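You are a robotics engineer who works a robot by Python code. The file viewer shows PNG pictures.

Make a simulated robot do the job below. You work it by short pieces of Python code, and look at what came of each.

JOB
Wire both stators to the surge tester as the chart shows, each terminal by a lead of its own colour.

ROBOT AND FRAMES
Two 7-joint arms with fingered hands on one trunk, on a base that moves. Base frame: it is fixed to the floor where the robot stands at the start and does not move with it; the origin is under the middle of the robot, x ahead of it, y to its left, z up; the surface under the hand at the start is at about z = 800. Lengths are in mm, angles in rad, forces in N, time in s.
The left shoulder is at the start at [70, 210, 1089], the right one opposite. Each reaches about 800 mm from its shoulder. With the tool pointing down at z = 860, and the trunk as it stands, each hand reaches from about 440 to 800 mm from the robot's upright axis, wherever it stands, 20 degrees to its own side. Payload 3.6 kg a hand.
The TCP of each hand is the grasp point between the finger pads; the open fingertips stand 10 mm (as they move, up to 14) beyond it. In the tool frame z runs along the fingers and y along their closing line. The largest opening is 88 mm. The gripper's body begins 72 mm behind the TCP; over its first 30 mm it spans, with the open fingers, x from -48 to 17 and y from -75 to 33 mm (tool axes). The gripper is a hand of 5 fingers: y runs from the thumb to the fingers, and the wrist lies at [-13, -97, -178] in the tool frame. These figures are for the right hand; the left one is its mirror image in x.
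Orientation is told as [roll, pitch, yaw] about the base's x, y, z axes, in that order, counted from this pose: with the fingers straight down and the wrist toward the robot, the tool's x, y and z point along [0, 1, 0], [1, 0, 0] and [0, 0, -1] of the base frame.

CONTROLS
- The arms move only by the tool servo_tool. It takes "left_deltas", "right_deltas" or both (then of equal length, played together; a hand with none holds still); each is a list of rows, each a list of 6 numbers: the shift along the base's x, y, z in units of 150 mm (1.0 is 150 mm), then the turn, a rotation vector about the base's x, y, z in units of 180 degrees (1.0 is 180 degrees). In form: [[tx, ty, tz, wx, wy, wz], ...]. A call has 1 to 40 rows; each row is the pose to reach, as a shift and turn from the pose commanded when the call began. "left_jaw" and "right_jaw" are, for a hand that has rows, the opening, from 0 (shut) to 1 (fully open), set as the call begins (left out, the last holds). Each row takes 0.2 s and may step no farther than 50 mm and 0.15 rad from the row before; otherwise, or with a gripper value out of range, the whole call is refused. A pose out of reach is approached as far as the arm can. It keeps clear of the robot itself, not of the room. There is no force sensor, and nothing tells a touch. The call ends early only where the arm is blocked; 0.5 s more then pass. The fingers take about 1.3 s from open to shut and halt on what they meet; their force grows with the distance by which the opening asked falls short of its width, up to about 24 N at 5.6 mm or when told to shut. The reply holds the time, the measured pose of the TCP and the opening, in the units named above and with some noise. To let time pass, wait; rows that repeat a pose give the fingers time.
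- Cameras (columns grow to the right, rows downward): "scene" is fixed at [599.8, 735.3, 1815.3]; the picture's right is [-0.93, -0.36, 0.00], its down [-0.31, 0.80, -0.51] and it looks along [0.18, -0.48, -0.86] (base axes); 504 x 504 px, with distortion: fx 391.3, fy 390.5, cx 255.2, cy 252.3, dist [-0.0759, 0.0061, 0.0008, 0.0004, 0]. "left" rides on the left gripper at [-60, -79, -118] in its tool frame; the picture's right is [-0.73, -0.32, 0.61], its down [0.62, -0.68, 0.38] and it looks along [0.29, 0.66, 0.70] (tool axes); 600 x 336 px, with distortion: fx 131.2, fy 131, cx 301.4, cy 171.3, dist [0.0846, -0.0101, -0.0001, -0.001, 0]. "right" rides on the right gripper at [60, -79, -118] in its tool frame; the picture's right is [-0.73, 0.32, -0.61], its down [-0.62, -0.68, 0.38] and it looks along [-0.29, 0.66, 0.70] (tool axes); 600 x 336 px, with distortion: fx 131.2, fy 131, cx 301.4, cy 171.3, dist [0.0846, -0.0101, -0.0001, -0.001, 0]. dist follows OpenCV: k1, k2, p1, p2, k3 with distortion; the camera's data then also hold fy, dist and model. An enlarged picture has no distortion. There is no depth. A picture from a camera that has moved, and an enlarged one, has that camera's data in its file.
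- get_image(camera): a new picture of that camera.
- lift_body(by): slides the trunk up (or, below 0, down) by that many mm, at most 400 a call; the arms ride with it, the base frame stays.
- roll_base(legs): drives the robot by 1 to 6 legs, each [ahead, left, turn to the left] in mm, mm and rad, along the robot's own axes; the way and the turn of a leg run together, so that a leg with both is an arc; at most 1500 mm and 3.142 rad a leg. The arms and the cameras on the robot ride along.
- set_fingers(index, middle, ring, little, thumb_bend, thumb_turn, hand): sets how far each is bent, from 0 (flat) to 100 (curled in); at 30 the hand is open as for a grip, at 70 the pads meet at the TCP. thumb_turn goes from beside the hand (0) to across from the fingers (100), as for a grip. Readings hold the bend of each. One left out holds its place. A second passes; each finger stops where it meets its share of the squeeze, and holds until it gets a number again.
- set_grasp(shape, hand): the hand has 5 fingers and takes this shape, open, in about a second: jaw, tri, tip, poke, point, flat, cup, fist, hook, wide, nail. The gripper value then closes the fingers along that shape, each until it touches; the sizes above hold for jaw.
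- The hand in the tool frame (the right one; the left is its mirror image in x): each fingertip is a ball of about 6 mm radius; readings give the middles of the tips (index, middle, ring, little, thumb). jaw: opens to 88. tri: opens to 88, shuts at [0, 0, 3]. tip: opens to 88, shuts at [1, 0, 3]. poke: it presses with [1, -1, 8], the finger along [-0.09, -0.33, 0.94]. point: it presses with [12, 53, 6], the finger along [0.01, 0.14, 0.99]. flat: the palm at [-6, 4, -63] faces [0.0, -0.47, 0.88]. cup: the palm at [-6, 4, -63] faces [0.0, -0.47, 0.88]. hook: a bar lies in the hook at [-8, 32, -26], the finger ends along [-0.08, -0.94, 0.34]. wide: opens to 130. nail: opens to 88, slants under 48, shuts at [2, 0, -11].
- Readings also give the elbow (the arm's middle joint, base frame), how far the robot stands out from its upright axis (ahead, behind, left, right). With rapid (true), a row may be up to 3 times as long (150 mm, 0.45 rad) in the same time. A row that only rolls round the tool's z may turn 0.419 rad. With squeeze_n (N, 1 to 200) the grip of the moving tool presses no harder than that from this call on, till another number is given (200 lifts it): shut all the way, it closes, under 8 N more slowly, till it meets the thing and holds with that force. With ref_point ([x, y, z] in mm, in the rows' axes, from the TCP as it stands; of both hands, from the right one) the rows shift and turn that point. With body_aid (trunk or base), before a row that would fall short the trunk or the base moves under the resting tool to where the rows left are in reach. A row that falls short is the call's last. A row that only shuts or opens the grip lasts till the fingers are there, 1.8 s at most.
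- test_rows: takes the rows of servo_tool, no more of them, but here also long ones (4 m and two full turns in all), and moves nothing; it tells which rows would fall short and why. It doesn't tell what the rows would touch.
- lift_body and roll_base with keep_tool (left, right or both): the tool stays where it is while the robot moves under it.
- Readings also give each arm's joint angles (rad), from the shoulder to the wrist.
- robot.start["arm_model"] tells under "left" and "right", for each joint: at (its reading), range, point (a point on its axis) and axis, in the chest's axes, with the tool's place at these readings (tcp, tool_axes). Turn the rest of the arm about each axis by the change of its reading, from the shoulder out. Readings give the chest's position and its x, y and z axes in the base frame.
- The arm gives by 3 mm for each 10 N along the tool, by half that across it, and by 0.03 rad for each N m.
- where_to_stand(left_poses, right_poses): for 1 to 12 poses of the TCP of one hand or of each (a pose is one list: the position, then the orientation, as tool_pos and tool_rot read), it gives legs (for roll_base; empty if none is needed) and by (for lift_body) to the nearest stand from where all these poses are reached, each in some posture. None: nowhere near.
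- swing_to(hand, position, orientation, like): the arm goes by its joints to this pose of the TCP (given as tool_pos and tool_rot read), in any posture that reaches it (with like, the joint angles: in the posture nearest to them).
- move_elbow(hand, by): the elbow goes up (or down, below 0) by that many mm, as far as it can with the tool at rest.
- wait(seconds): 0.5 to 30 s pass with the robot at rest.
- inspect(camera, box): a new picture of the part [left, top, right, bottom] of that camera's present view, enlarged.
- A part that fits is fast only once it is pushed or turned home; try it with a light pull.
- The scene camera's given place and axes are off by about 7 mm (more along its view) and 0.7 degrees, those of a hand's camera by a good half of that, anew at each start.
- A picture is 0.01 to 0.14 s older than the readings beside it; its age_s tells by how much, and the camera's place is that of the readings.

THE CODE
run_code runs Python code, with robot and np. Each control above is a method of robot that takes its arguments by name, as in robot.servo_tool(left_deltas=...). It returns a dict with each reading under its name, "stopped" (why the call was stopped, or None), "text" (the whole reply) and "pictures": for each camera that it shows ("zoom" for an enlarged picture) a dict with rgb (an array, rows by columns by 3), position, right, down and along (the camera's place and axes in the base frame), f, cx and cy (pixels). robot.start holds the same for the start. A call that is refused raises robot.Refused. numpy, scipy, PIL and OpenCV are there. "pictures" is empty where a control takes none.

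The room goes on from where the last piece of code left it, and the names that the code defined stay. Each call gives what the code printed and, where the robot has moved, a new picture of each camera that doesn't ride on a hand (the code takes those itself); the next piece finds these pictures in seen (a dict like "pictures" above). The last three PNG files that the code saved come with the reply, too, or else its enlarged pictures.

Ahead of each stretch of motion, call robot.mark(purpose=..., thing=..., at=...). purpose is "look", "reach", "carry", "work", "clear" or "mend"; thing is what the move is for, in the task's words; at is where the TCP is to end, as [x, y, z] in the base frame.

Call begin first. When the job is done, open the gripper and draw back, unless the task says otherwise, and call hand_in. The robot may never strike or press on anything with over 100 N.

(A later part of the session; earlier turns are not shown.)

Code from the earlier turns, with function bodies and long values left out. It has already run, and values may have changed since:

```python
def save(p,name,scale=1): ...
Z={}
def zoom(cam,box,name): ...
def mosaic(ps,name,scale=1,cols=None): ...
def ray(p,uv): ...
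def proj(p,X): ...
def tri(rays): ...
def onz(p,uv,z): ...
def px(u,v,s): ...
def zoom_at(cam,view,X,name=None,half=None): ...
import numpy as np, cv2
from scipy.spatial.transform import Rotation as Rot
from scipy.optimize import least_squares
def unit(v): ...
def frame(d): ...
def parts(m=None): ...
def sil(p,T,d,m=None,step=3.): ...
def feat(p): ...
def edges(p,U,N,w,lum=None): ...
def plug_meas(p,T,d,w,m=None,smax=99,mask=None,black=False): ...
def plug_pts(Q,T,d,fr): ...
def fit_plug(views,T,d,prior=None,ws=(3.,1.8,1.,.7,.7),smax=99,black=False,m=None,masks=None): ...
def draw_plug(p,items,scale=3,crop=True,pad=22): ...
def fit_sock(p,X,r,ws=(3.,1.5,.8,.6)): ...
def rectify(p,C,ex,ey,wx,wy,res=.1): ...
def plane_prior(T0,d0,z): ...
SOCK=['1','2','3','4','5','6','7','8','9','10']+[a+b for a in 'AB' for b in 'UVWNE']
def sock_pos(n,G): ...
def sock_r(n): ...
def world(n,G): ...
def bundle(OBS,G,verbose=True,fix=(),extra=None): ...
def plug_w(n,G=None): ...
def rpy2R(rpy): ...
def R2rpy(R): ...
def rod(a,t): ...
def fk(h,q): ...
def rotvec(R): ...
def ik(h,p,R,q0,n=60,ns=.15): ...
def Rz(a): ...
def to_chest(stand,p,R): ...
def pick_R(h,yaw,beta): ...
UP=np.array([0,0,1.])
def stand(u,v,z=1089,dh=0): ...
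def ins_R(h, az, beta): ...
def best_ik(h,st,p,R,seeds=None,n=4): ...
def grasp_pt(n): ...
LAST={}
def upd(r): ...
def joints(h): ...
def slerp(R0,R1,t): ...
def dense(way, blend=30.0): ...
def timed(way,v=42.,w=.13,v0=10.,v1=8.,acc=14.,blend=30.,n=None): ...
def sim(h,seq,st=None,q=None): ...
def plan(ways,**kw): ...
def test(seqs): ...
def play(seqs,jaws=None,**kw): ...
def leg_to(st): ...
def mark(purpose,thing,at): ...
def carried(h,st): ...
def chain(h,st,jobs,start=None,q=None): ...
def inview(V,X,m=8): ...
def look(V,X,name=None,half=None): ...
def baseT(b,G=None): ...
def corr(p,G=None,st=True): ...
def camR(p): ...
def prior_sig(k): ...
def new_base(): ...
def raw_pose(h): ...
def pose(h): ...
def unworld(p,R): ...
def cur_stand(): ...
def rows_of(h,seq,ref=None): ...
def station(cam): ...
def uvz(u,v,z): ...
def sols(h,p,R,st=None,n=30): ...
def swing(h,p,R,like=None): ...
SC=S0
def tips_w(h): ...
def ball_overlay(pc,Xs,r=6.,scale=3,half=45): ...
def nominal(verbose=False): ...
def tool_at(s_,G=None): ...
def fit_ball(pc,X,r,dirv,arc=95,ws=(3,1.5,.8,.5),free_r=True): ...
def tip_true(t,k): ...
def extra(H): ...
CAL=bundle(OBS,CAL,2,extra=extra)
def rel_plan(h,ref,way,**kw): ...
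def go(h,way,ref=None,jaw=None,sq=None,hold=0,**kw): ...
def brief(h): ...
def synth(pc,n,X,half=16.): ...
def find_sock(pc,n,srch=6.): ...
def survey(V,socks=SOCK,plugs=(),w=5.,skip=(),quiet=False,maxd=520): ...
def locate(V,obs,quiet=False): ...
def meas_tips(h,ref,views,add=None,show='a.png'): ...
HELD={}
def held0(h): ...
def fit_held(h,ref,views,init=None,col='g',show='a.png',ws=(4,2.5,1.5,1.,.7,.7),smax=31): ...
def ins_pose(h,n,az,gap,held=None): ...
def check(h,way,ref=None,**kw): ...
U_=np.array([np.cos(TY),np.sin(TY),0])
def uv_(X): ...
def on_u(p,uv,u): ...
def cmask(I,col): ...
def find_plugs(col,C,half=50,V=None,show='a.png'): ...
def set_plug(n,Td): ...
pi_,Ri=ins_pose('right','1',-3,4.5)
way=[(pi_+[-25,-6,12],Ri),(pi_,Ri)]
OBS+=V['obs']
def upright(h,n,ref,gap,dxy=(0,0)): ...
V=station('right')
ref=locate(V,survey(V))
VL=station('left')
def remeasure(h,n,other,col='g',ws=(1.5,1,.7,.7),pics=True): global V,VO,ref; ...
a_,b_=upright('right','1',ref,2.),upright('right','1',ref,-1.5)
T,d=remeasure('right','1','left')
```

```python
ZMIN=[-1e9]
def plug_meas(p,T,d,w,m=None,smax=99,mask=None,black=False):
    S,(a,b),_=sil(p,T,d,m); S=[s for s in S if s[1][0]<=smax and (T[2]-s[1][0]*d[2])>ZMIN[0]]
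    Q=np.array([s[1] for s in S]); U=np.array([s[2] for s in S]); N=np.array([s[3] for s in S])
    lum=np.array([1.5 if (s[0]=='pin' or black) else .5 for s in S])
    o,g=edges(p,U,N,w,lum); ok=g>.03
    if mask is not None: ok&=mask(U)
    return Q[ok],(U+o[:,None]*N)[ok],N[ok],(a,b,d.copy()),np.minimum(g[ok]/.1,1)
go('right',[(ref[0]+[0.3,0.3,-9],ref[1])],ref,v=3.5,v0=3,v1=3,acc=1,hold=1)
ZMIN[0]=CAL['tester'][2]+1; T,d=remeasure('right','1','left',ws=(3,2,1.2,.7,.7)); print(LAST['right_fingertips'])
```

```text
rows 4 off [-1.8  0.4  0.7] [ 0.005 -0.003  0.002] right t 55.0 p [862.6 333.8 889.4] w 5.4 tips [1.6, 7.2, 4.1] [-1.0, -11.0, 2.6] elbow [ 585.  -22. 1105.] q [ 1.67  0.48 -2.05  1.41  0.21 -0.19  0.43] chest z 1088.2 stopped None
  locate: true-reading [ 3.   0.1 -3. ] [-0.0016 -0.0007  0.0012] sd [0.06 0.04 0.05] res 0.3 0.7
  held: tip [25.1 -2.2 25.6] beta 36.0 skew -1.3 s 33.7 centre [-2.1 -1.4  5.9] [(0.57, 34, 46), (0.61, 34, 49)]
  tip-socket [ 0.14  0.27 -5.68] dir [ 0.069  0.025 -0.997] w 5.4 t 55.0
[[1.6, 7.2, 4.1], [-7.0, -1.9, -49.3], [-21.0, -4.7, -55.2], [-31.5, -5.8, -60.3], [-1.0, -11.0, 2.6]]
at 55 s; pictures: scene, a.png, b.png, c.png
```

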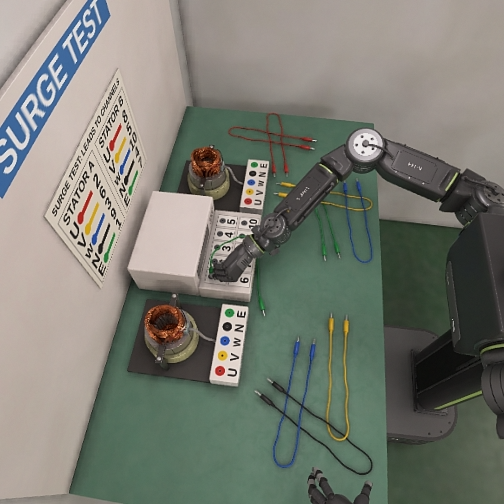

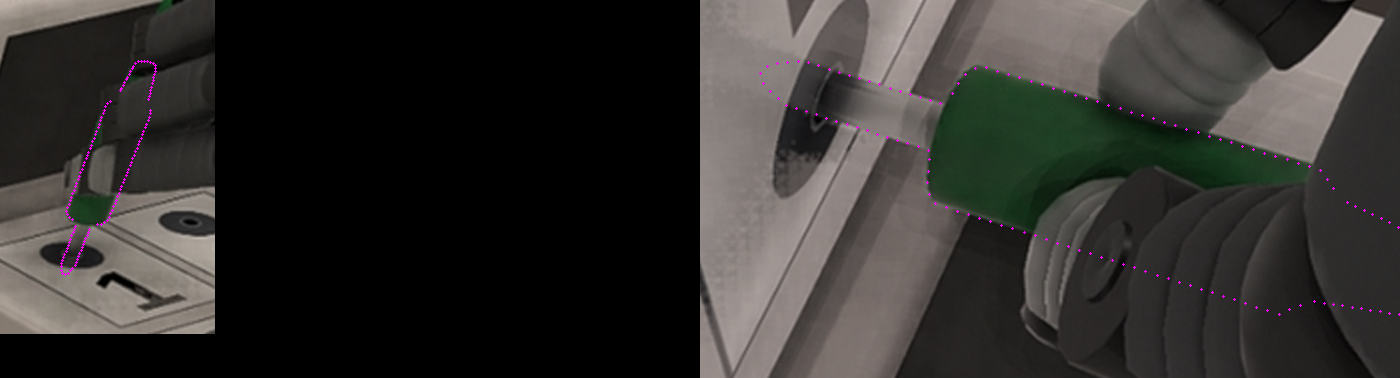

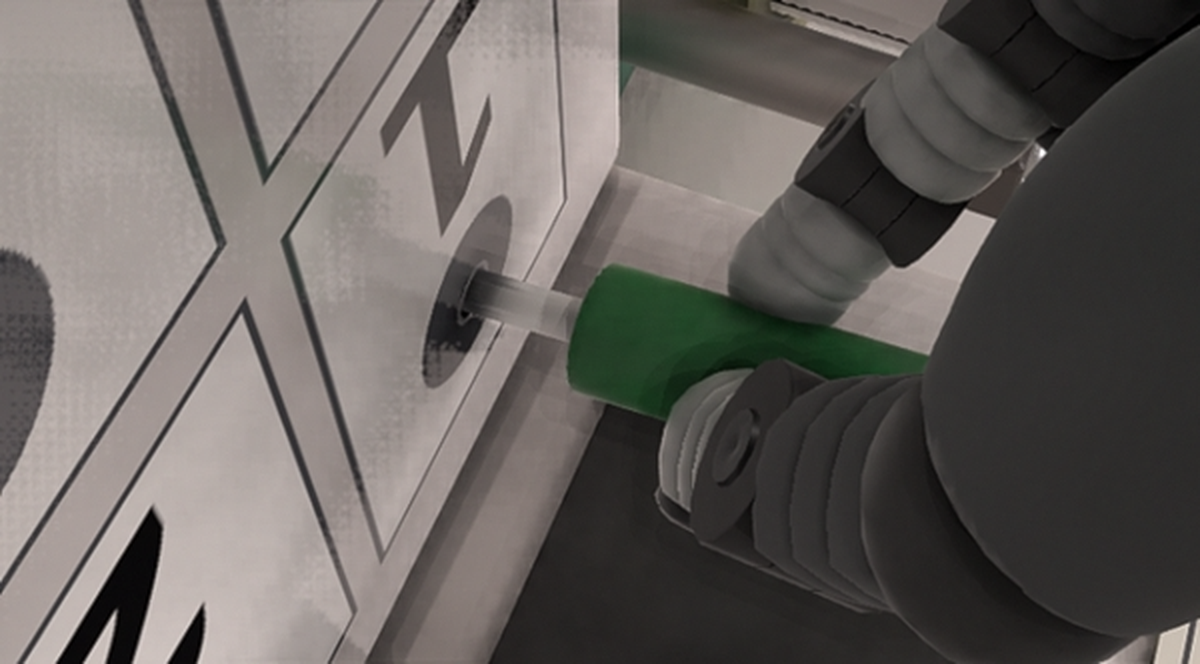

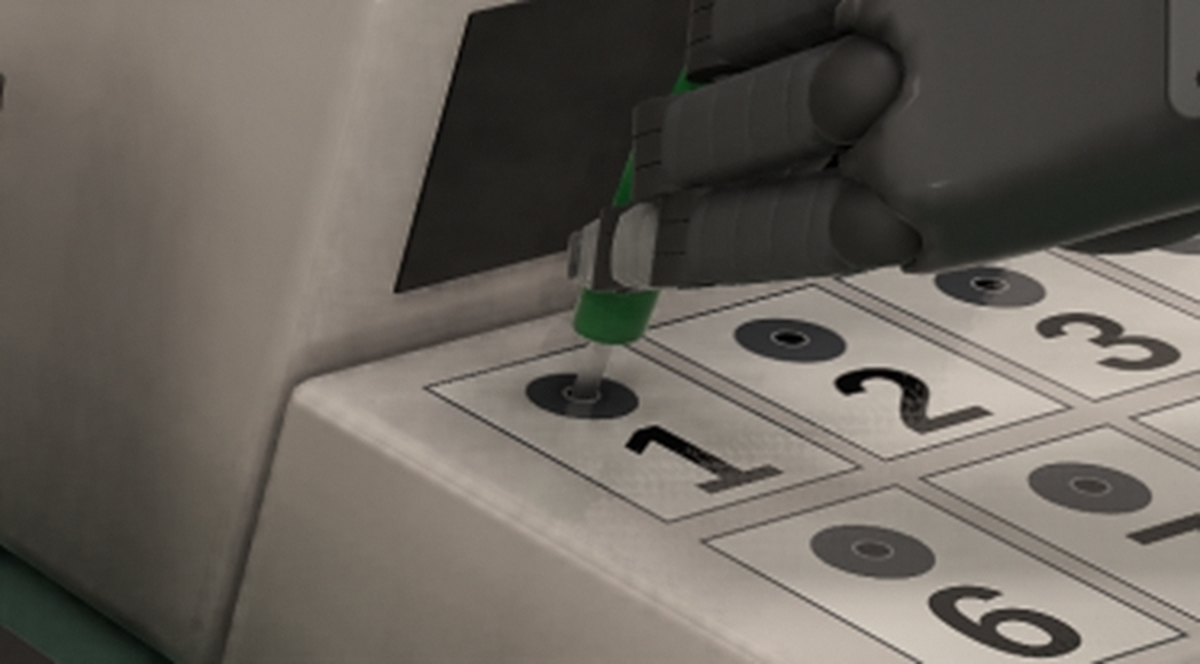

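```python
go('right',[(ref[0]+[2.,0.7,-5],ref[1]),(ref[0]+[2.3,0.8,-14],ref[1])],ref,v=3.5,v0=3,v1=3,acc=1,hold=1,blend=0)
T,d=remeasure('right','1','left',ws=(3,2,1.2,.7,.7)); print(LAST['right_fingertips'])
```

```text
rows 6 off [-3.7 -1.   1.6] [-0.001  0.002  0.002] right t 56.6 p [861.2 333.6 877. ] w 4.6 tips [1.6, 3.3, 2.1] [2.1, -6.9, 1.4] elbow [ 587.  -23. 1092.] q [ 1.62  0.48 -2.02  1.39  0.18 -0.18  0.42] chest z 1088.7 stopped None
  locate: true-reading [ 3.2 -0.4 -2.6] [-0.0039 -0.0005 -0.0037] sd [0.67 2.01 0.85] res 0.1 0.1
  held: tip [14.8  7.7 21.2] beta 37.2 skew 22.4 s 24.0 centre [-2.9 -1.4  7.8] [(0.78, 21, 35), (2.36, 8, 18)]
  tip-socket [-1.02  9.06 -6.31] dir [ 0.017  0.419 -0.908] w 4.6 t 56.6
[[1.6, 3.3, 2.1], [-7.3, -2.8, -46.4], [-20.4, -4.6, -53.5], [-30.5, -5.8, -56.4], [2.1, -6.9, 1.4]]
at 57 s; pictures: scene, a.png, b.png, c.png
```

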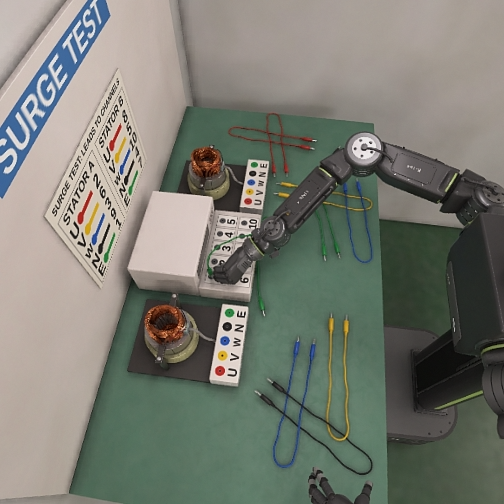

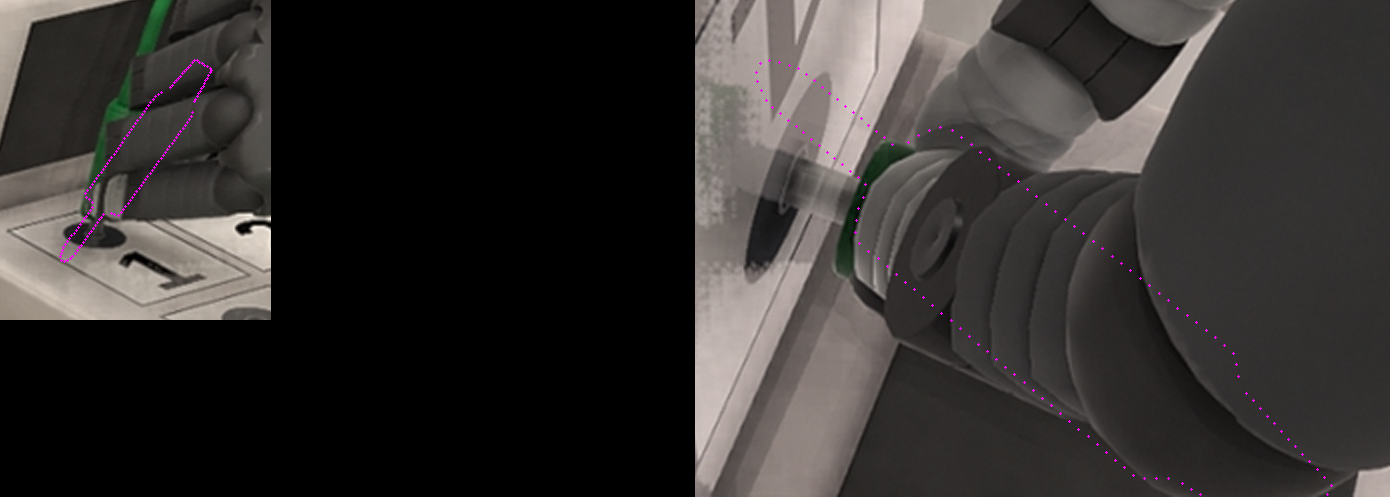

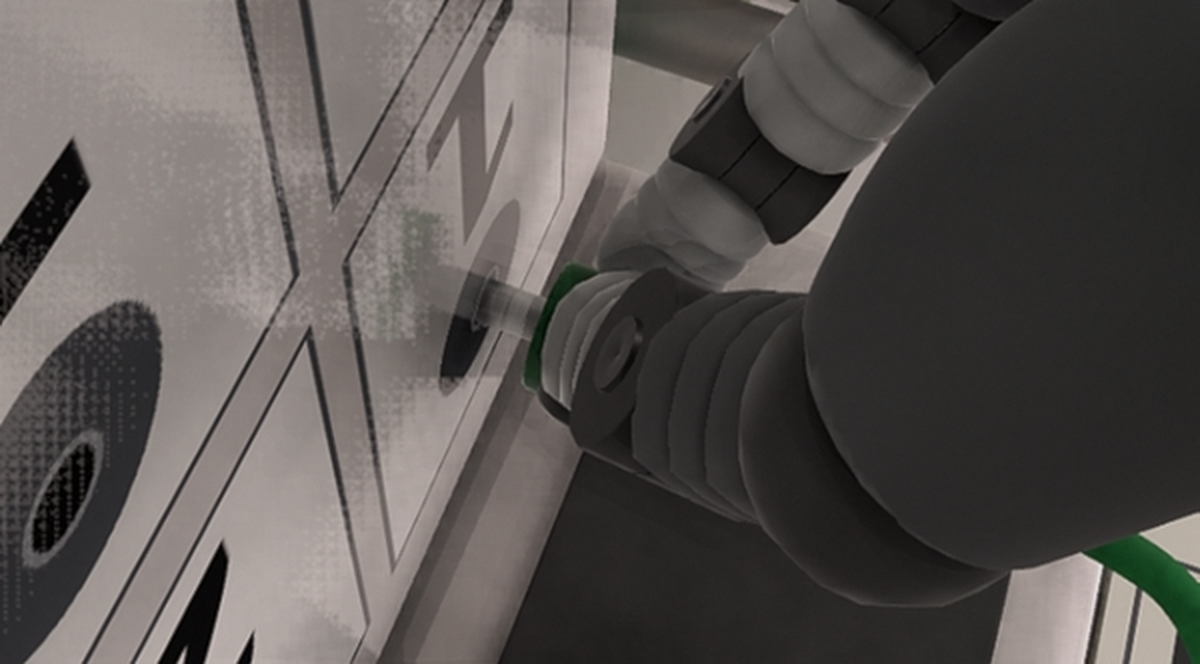

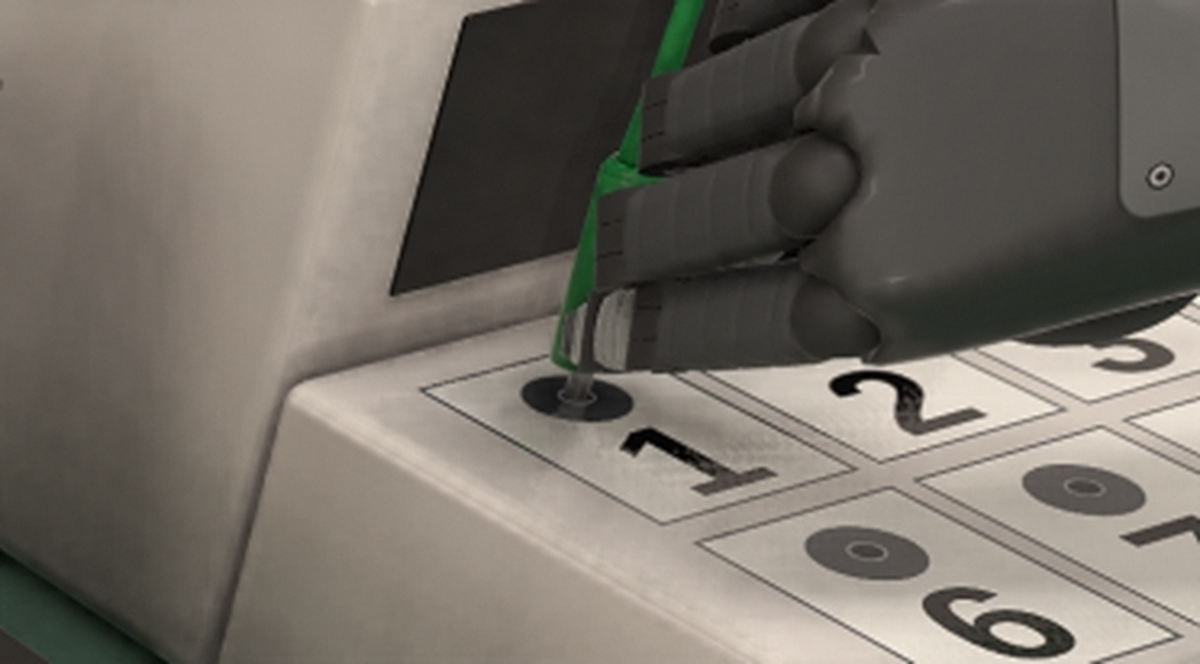

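```python
mark('mend','green plug in channel 1, grip anew',ref[0]+[0,0,16])
go('right',[ref,(ref[0]+[-1,0,17],ref[1])],ref,jaw=.25,v=8,v0=4,v1=3,acc=4,hold=1,blend=0)
V=station('right'); ref=locate(V,survey(V)); VO=station('left'); locate(VO,survey(VO,maxd=700,quiet=True),True)
def fit_standing(n,views,depth=15,col='g',show='a.png',ws=(4,2.5,1.5,1,.7,.7),smax=99):
    S=sock_pos(n,CAL); ZMIN[0]=S[2]+.5; T0=S-[0,0,depth]; pcs=[corr(look(VV,S+[0,0,18],None,35 if VV is SC else 48)) for VV in views]
    def prior(T,d):
        c=T-d*((T[2]-S[2])/d[2]); return np.r_[(c-S)[:2]/.3,(T[2]-T0[2])/6,d[:2]/.04]
    T,d,q=fit_plug(pcs,T0,-UP,prior,ws,smax,black=col=='k'); ZMIN[0]=-1e9
    print('  standing',n,'depth',round(S[2]-T[2],1),'tilt',np.degrees(d[:2]).round(1),q)
    if show: mosaic([draw_plug(pc,[(T,d)],2,pad=30)[:660,:800] for pc in pcs],show)
    return T,d
T,d=fit_standing('1',[VO,V],11)
P=ref[0]+ref[1]@[0,0,3.]; s=(T-P)@d; print('pinch s',s,'axis-pinch in tool',((T-s*d-P)@ref[1]).round(1))
save(look(V,sock_pos('1',CAL)+[0,0,18],None,50),'b.png',2); save(look(SC,sock_pos('1',CAL)+[0,0,18],None,30),'c.png',2)
```

```text
rows 5 off [ 5.   0.4 -2.2] [-0.004  0.003  0.   ] right t 58.1 p [865.2 334.  891.8] w 21.2 tips [0.3, 17.2, 3.1] [-0.7, -18.3, 3.0] elbow [ 586.  -21. 1106.] q [ 1.68  0.48 -2.06  1.4   0.23 -0.18  0.43] chest z 1088.2 stopped None
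R32 saw AU AV AW
  locate: true-reading [ 2.1 -1.9 -3.4] [-0.0015 -0.0007 -0.0007] sd [0.5  1.78 0.73] res 0.2 0.2
  standing 1 depth 11.0 tilt [-1.   1.4] [(0.75, 35, 56), (0.65, 46, 81)]
pinch s 40.535579079107016 axis-pinch in tool [-2.8 -0.9  4.6]
at 58 s; pictures: scene, a.png, b.png, c.png
```

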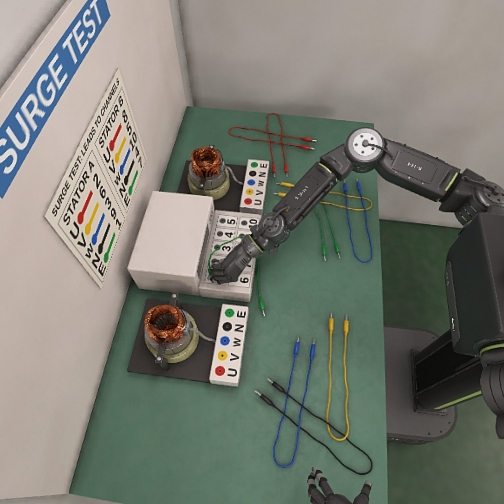

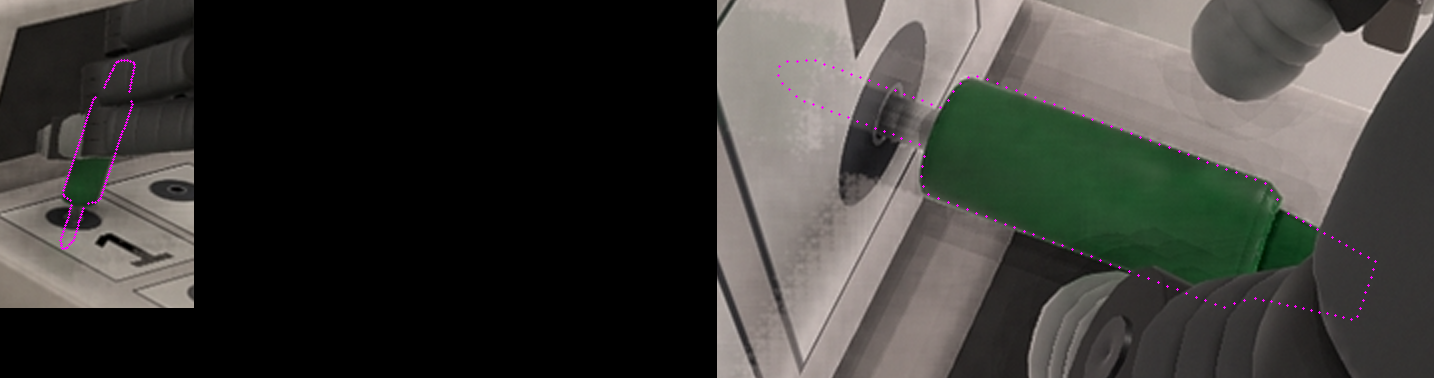

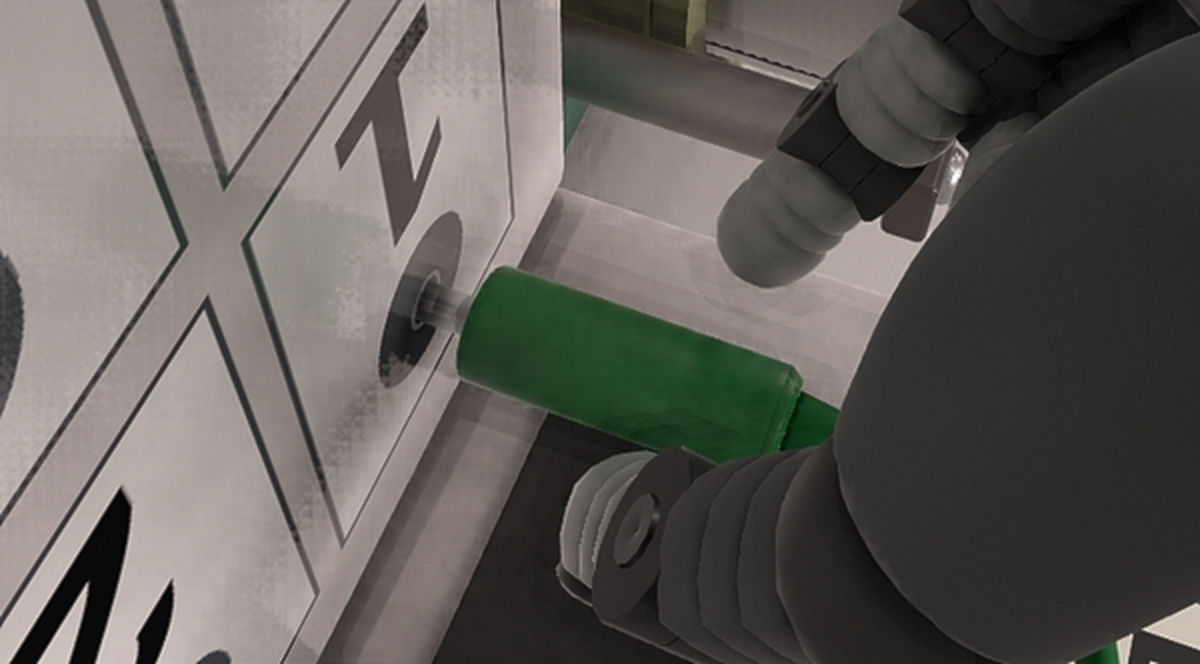

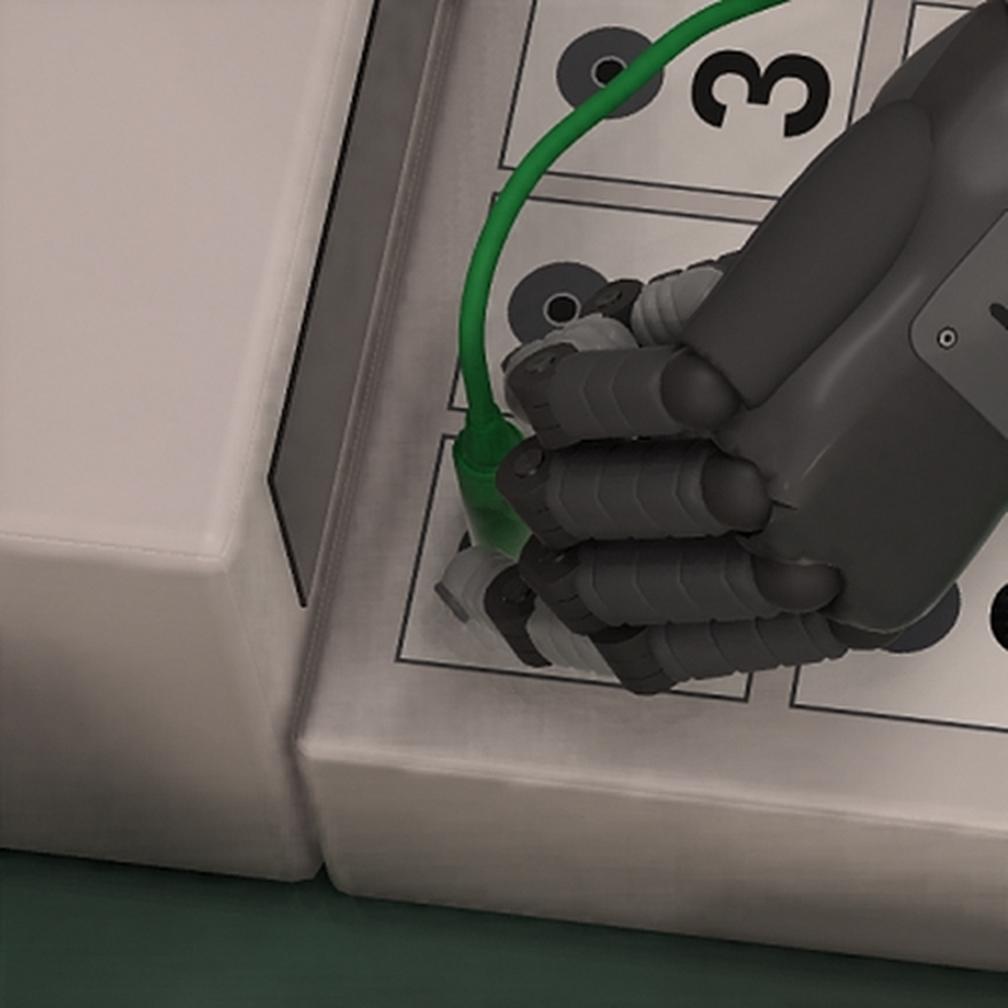

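```python
ims=[]
for n in ['1','2','3','6','7','AE','AN']:
    if not inview(corr(V),sock_pos(n,CAL)): continue
    pc=corr(look(V,sock_pos(n,CAL),None,55)); f=find_sock(pc,n,5); print(n,f and (f[0].round(1),np.round(f[1:],2)),proj(pc,sock_pos(n,CAL)).round(1),round((pc['position']-sock_pos(n,CAL))[2]/np.linalg.norm(pc['position']-sock_pos(n,CAL)),2)); ims.append(pc['rgb'])
mosaic(ims,'a.png',1,3)
```

```text
1 (array([291.9, 172.5]), array([ 0.85, 64.  ,  1.03,  0.33])) [292.8 165.8] 0.28
2 (array([292.3, 179.1]), array([ 0.93, 64.  ,  1.03,  0.95])) [294.7 167.3] 0.31
3 (array([285. , 194.6]), array([ 0.92, 64.  ,  1.04,  1.86])) [291.9 171.2] 0.31
6 (array([292.6, 171.6]), array([ 0.94, 64.  ,  1.04,  0.74])) [294.2 166.2] 0.41
7 (array([282.9, 179.3]), array([ 0.94, 61.  ,  1.04,  0.98])) [289.8 165.1] 0.49
AE (array([297.7, 159.5]), array([ 0.97, 64.  ,  1.03,  0.49])) [297.8 159.1] 0.32
AN (array([298.2, 160.9]), array([ 0.98, 64.  ,  1.04,  0.17])) [298.1 160.8] 0.28
at 58 s; pictures: a.png
```

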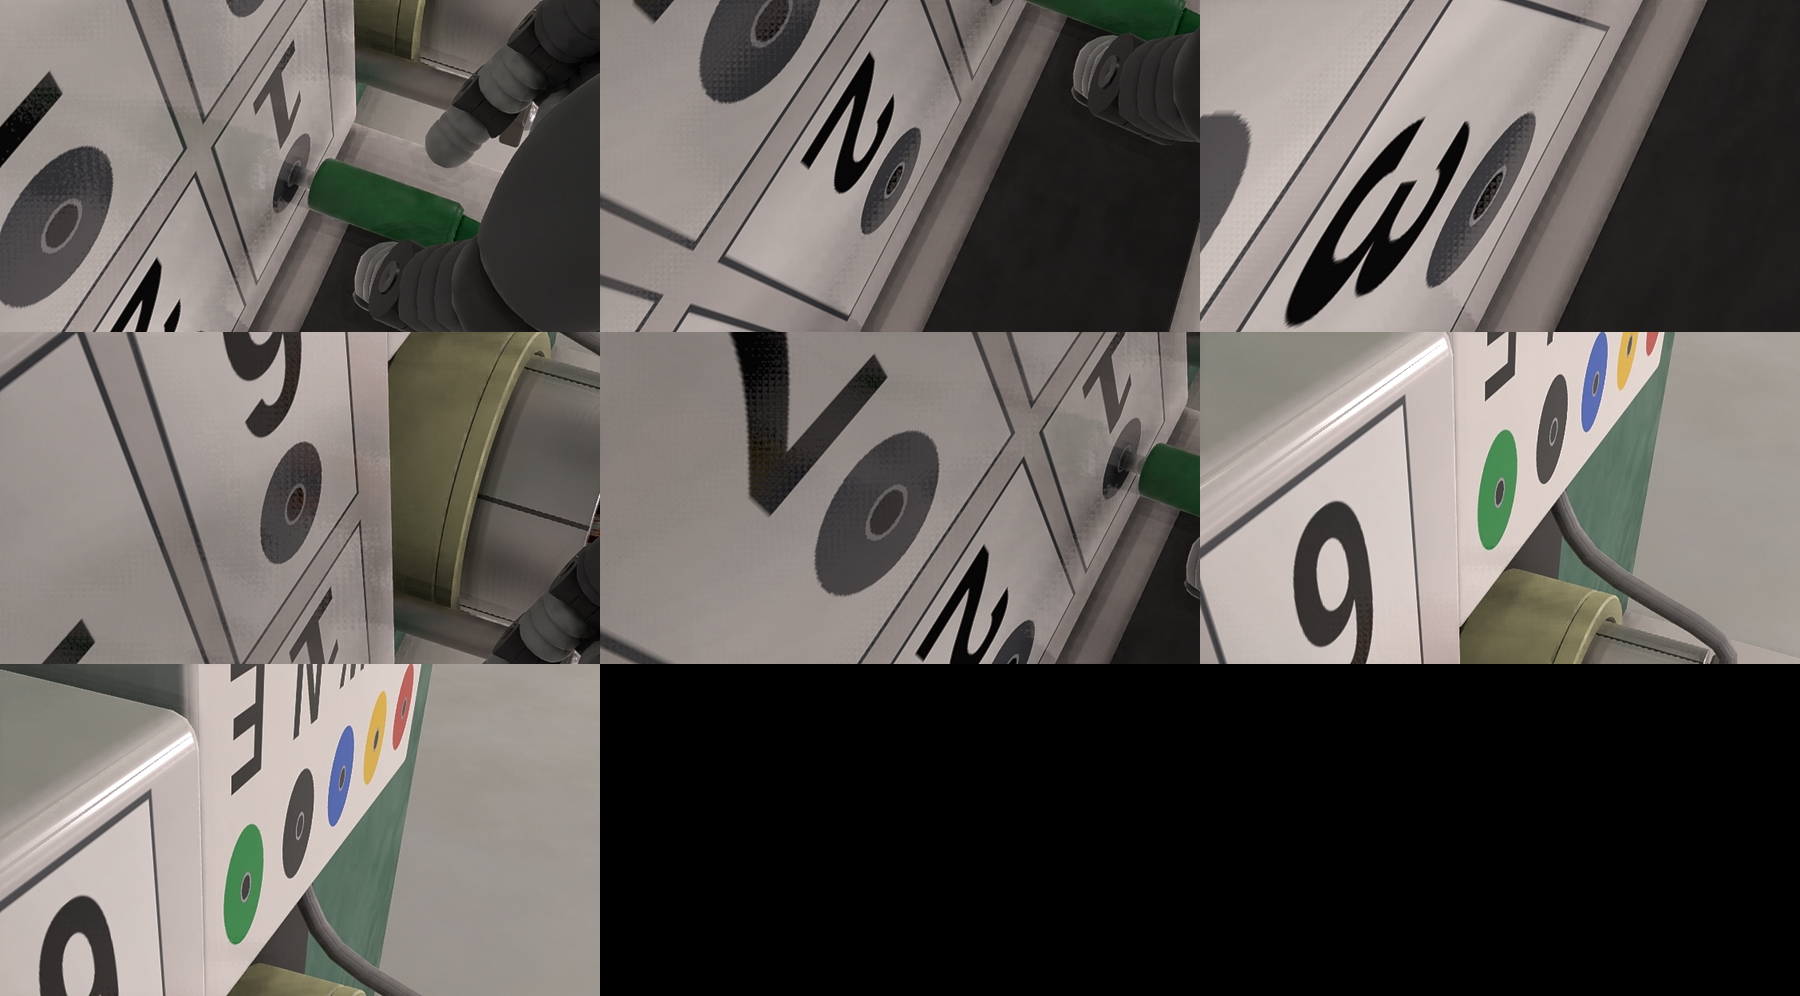

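```python
lib=r'''
def sock_r(n): return 9.25 if n[0].isdigit() else 12.1
PREV={}; FILLED={}
def see(h,plugs=(),socks=SOCK,quiet=False,maxd=700,w=6.,keep=True):
    V=station(h); st=V['station']; k='st:'+st; x0=PREV.get(h,np.zeros(6)).copy(); CAL[k]=x0.copy(); Vc=corr(V); shots=[]; done=set()
    order=sorted(socks,key=lambda n:np.linalg.norm(sock_pos(n,CAL)-Vc['position']))
    for n in order:
        X=sock_pos(n,CAL); D=np.linalg.norm(X-Vc['position'])
        if n in done or not inview(Vc,X) or D>maxd or (Vc['position']-X)[2]/D<.13: continue
        nm='%s_s%s'%(st,n); p=look(V,X,nm,55); pc=corr(p); ms=[m for m in order if m not in done and (m==n or inview(pc,sock_pos(m,CAL),45))]; done|=set(ms); shots.append((nm,ms))
    pl=[]
    for n in plugs:
        T0,d0=plug_w(n)
        if inview(Vc,T0-30*d0,15): nm='%s_%s'%(st,n); look(V,T0-30*d0,nm,55); pl.append((nm,n))
    obs=[]
    for ps in (0,1):
        new=[]
        for nm,ms in shots:
            pc=corr(Z[nm])
            for m in ms:
                try: f=find_sock(pc,m,w if ps==0 or not obs else 2.)
                except Exception: f=None
                if not f: continue
                if ps==0 and f[1]>.68 and f[2]>=40 and f[4]<6: new.append((nm,m,f[0],1.))
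                if ps==1 and f[1]>(.5 if m in FILLED else .66) and f[2]>=(36 if m in FILLED else 46) and abs(f[3]-1)<.06 and f[4]<3.5: new.append((nm,m,f[0],.45 if f[2]>55 else .8))
        for nm,n in pl:
            T0,d0=plug_w(n); pc=corr(Z[nm])
            try: T,d,q=fit_plug([pc],T0,d0,lambda T,d:np.r_[(T-T0)/3,(d-d0)/.01],ws=(3.5,2.2,1.5,1.,.7) if ps==0 else (1.5,1.,.7),black=n[0]=='k')
            except Exception: continue
            if q[0][1]>.55*q[0][2] and q[0][2]>70 and np.linalg.norm(d-d0)<.04: new+=[(nm,(n,s_),proj(pc,T-s_*d),1.3) for s_ in (10,40)]
        if new: obs=new
        ref=locate(V,obs,quiet or ps==0,x0)
    if not quiet: print('  ',st,'saw',*sorted({o[1] if isinstance(o[1],str) else o[1][0] for o in V.get('obs',[])}))
    if len(V.get('obs',[]))>=4: PREV[h]=CAL[k].copy()
    V['ref']=ref; return V,ref
def locate(V,obs,quiet=False,x0=None):
    k='st:'+V['station']; sg=np.array([1.5,1.5,1.5,.004,.004,.004]); x0=np.zeros(6) if x0 is None else x0
    def raw(x):
        H=dict(CAL); H[k]=x; cs={}
        for v,_,_,_ in obs:
            if v not in cs: cs[v]=corr(Z[v],H)
        return np.array([(proj(cs[v],world(n,H))-u)/s for v,n,u,s in obs])
    if not obs: print('  NO FIX for',V['station']); return tool_at(V['station'])
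    def res(x):
        e=raw(x); return np.r_[(e/(1+(e**2).sum(1,keepdims=True)/c)**.4).ravel(),(x-x0)/sg]
    x=CAL[k]
    for c in (400,9): s=least_squares(res,x,x_scale=sg); x=s.x
    CAL[k]=x; e=np.linalg.norm(raw(x),axis=1); p,R=tool_at(V['station']); C=np.linalg.inv(s.jac.T@s.jac); l=p-corr(V)['position']; Jt=np.c_[np.eye(3),-np.array([[0,-l[2],l[1]],[l[2],0,-l[0]],[-l[1],l[0],0]])]
    V['sd']=np.sqrt(np.diag(Jt@C@Jt.T))
    if not quiet: print('  locate: true-reading',(p-pose(V['cam'])[0]).round(1),rotvec(R@pose(V['cam'])[1].T).round(4),'sd',V['sd'].round(2),'res',np.median(e).round(1),e.max().round(1),end='')
    V['obs']=[o for o,x_ in zip(obs,e) if x_<4]
    return p,R
'''
open('lib11.py','w').write(lib); exec(lib)
PREV['right']=CAL['st:R28'].copy() if 'st:R28' in CAL else np.zeros(6)
V,ref=see('right'); VO,_=see('left')
T,d=fit_standing('1',[VO,V],11)
P=ref[0]+ref[1]@[0,0,3.]; s=(T-P)@d; print('pinch s',s,'axis-pinch in tool',((T-s*d-P)@ref[1]).round(1))
```

```text
locate: true-reading [ 2.6  0.3 -4.3] [ 0.0005 -0.      0.0012] sd [0.06 0.04 0.05] res 0.3 0.6   R34 saw 1 2 3 6 7 AE AN AU AV AW
  locate: true-reading [0.1 1.1 2.4] [-0.0005  0.0011 -0.0016] sd [0.97 0.39 0.95] res 0.2 0.5   L35 saw 1 10 2 3 6 7 8 9 AE AN AU AW
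  standing 1 depth 11.3 tilt [0.1 1.6] [(0.77, 32, 55), (0.46, 54, 79)]
pinch s 40.00076358199465 axis-pinch in tool [-1.8 -2.2  2.8]
at 58 s; pictures: a.png
```

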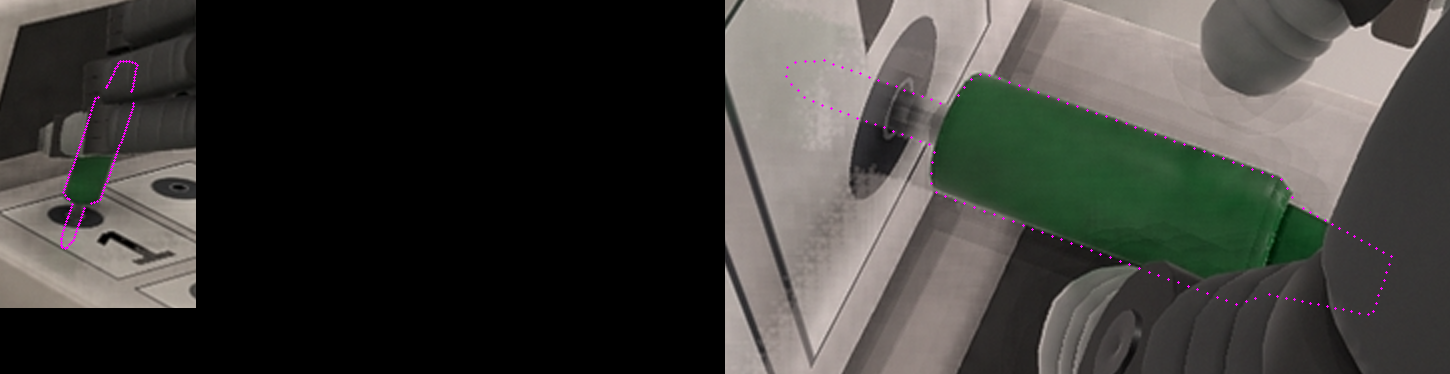

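```python
PREV['left']=CAL['st:L23'].copy()
def centre_on(h,ref,T,d,s=42.,beyond=1.):
    f=unit(ref[1][:,2]*[1,1,0]); return T-s*d+beyond*f-ref[1]@[0,-.6,2.6],ref[1]
tg=centre_on('right',ref,T,d,42.); print((tg[0]-ref[0]).round(1))
go('right',[tg],ref,v0=3,v1=3,acc=3,hold=1)
V,ref=see('right'); print((ref[0]-tg[0]).round(1))
go('right',[ref],ref,jaw=0.,sq=18)
V,ref=see('right'); print((ref[0]-tg[0]).round(1),LAST['right_fingertips'])
save(look(V,sock_pos('1',CAL)+[0,0,18],None,50),'b.png',2); save(look(SC,sock_pos('1',CAL)+[0,0,18],None,30),'c.png',2)
```

```text
[ 4.9 -0.8  1.8]
rows 3 off [-1.7 -0.4 -0.1] [ 0. -0. -0.] right t 59.0 p [868.4 332.8 893.5] w 21.2 tips [0.3, 17.2, 3.1] [0.1, -17.3, 2.1] elbow [ 592.  -20. 1111.] q [ 1.69  0.47 -2.07  1.39  0.24 -0.16  0.43] chest z 1088.2 stopped None
  locate: true-reading [ 3.5  1.  -3.4] [ 0.0007 -0.0002  0.0009] sd [0.06 0.04 0.05] res 0.2 0.6   R36 saw 1 2 3 6 7 AE AN AU AV AW
[-0.9  0.3  0.8]
rows 1 off [0.4 0.2 0. ] [ 0. -0.  0.] right t 60.2 p [868.8 333.  893.5] w 5.8 tips [0.7, 8.5, 3.0] [-0.4, -9.9, 2.5] elbow [ 590.  -20. 1107.] q [ 1.69  0.47 -2.07  1.38  0.24 -0.16  0.43] chest z 1088.2 stopped None
  locate: true-reading [ 3.6  0.9 -3.3] [ 0.0008 -0.0004  0.0014] sd [0.06 0.04 0.05] res 0.2 0.6   R37 saw 1 2 3 6 7 AE AN AU AV AW
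[-0.4  0.3  0.9] [[0.7, 8.5, 3.0], [-8.0, -3.4, -43.3], [-21.6, -6.2, -49.3], [-29.9, -6.9, -53.9], [-0.4, -9.9, 2.5]]
at 60 s; pictures: scene, b.png, c.png
```

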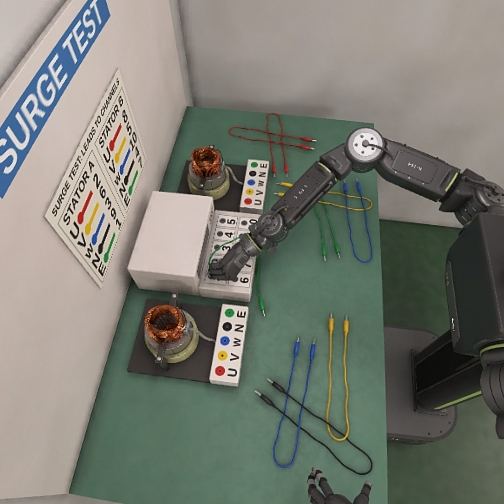

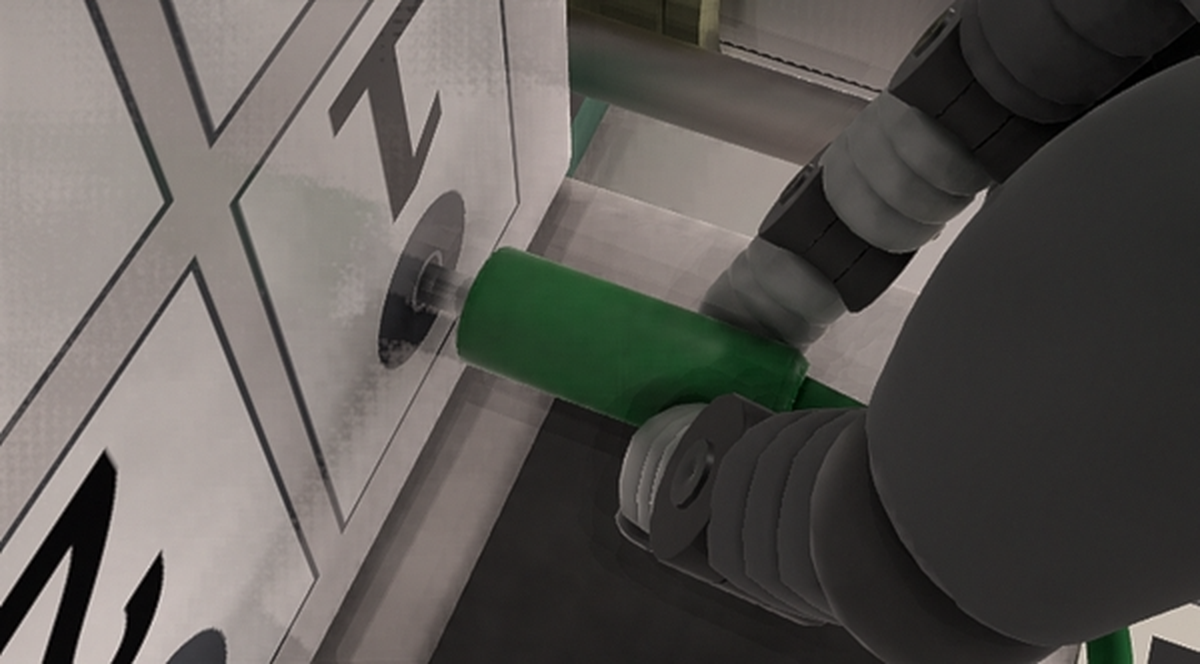

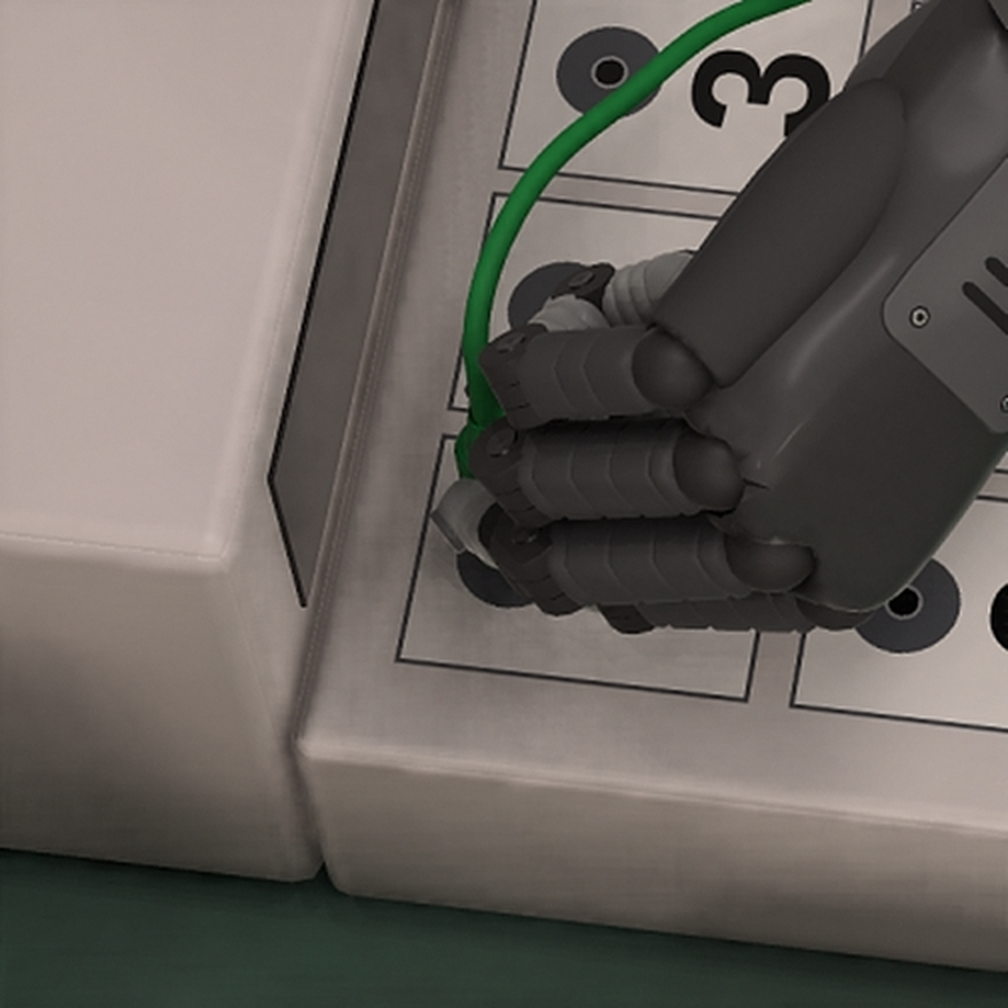

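```python
mark('work','green plug into channel 1',ref[0]+[0,0,-10])
go('right',[(ref[0]+1.*U_+[0,0,-12],ref[1])],ref,v=3.5,v0=3,v1=3,acc=1,hold=1)
V,ref=see('right'); VO,_=see('left'); print(LAST['right_fingertips'])
T,d=fit_standing('1',[VO,V],16,smax=32)
P=ref[0]+ref[1]@[0,0,3.]; s=(T-P)@d; print('pinch s',s,'axis-pinch in tool',((T-s*d-P)@ref[1]).round(1))
save(look(V,sock_pos('1',CAL)+[0,0,18],None,50),'b.png',2); save(look(VO,sock_pos('1',CAL)+[0,0,18],None,24),'c.png',2)
```

```text
rows 5 off [-0.3 -1.1  4.8] [ 0.006 -0.003  0.002] right t 61.5 p [869.5 332.1 886.3] w 4.8 tips [0.7, 8.5, 3.0] [-1.9, -10.3, 1.9] elbow [ 590.  -17. 1098.] q [ 1.65  0.47 -2.04  1.36  0.21 -0.15  0.42] chest z 1088.1 stopped None
  locate: true-reading [ 3.3  1.9 -4.6] [-0.001   0.0002  0.0009] sd [0.05 0.04 0.05] res 0.4 0.7   R38 saw 1 2 3 6 7 AE AN AU AV AW
  locate: true-reading [-0.3  2.3  1.3] [-0.0002  0.0006 -0.0014] sd [0.97 0.41 0.95] res 0.2 0.5   L39 saw 1 10 2 3 6 7 8 9 AE AN AU AW
[[0.7, 8.5, 3.0], [-6.6, -2.0, -48.1], [-20.7, -4.6, -55.1], [-31.4, -4.5, -58.8], [-1.9, -10.3, 1.9]]
  standing 1 depth 17.1 tilt [-2.2 -1.5] [(0.92, 15, 30), (0.68, 16, 30)]
pinch s 40.06142131665442 axis-pinch in tool [ 0.1  0.4 -0.1]
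at 62 s; pictures: scene, a.png, b.png, c.png
```

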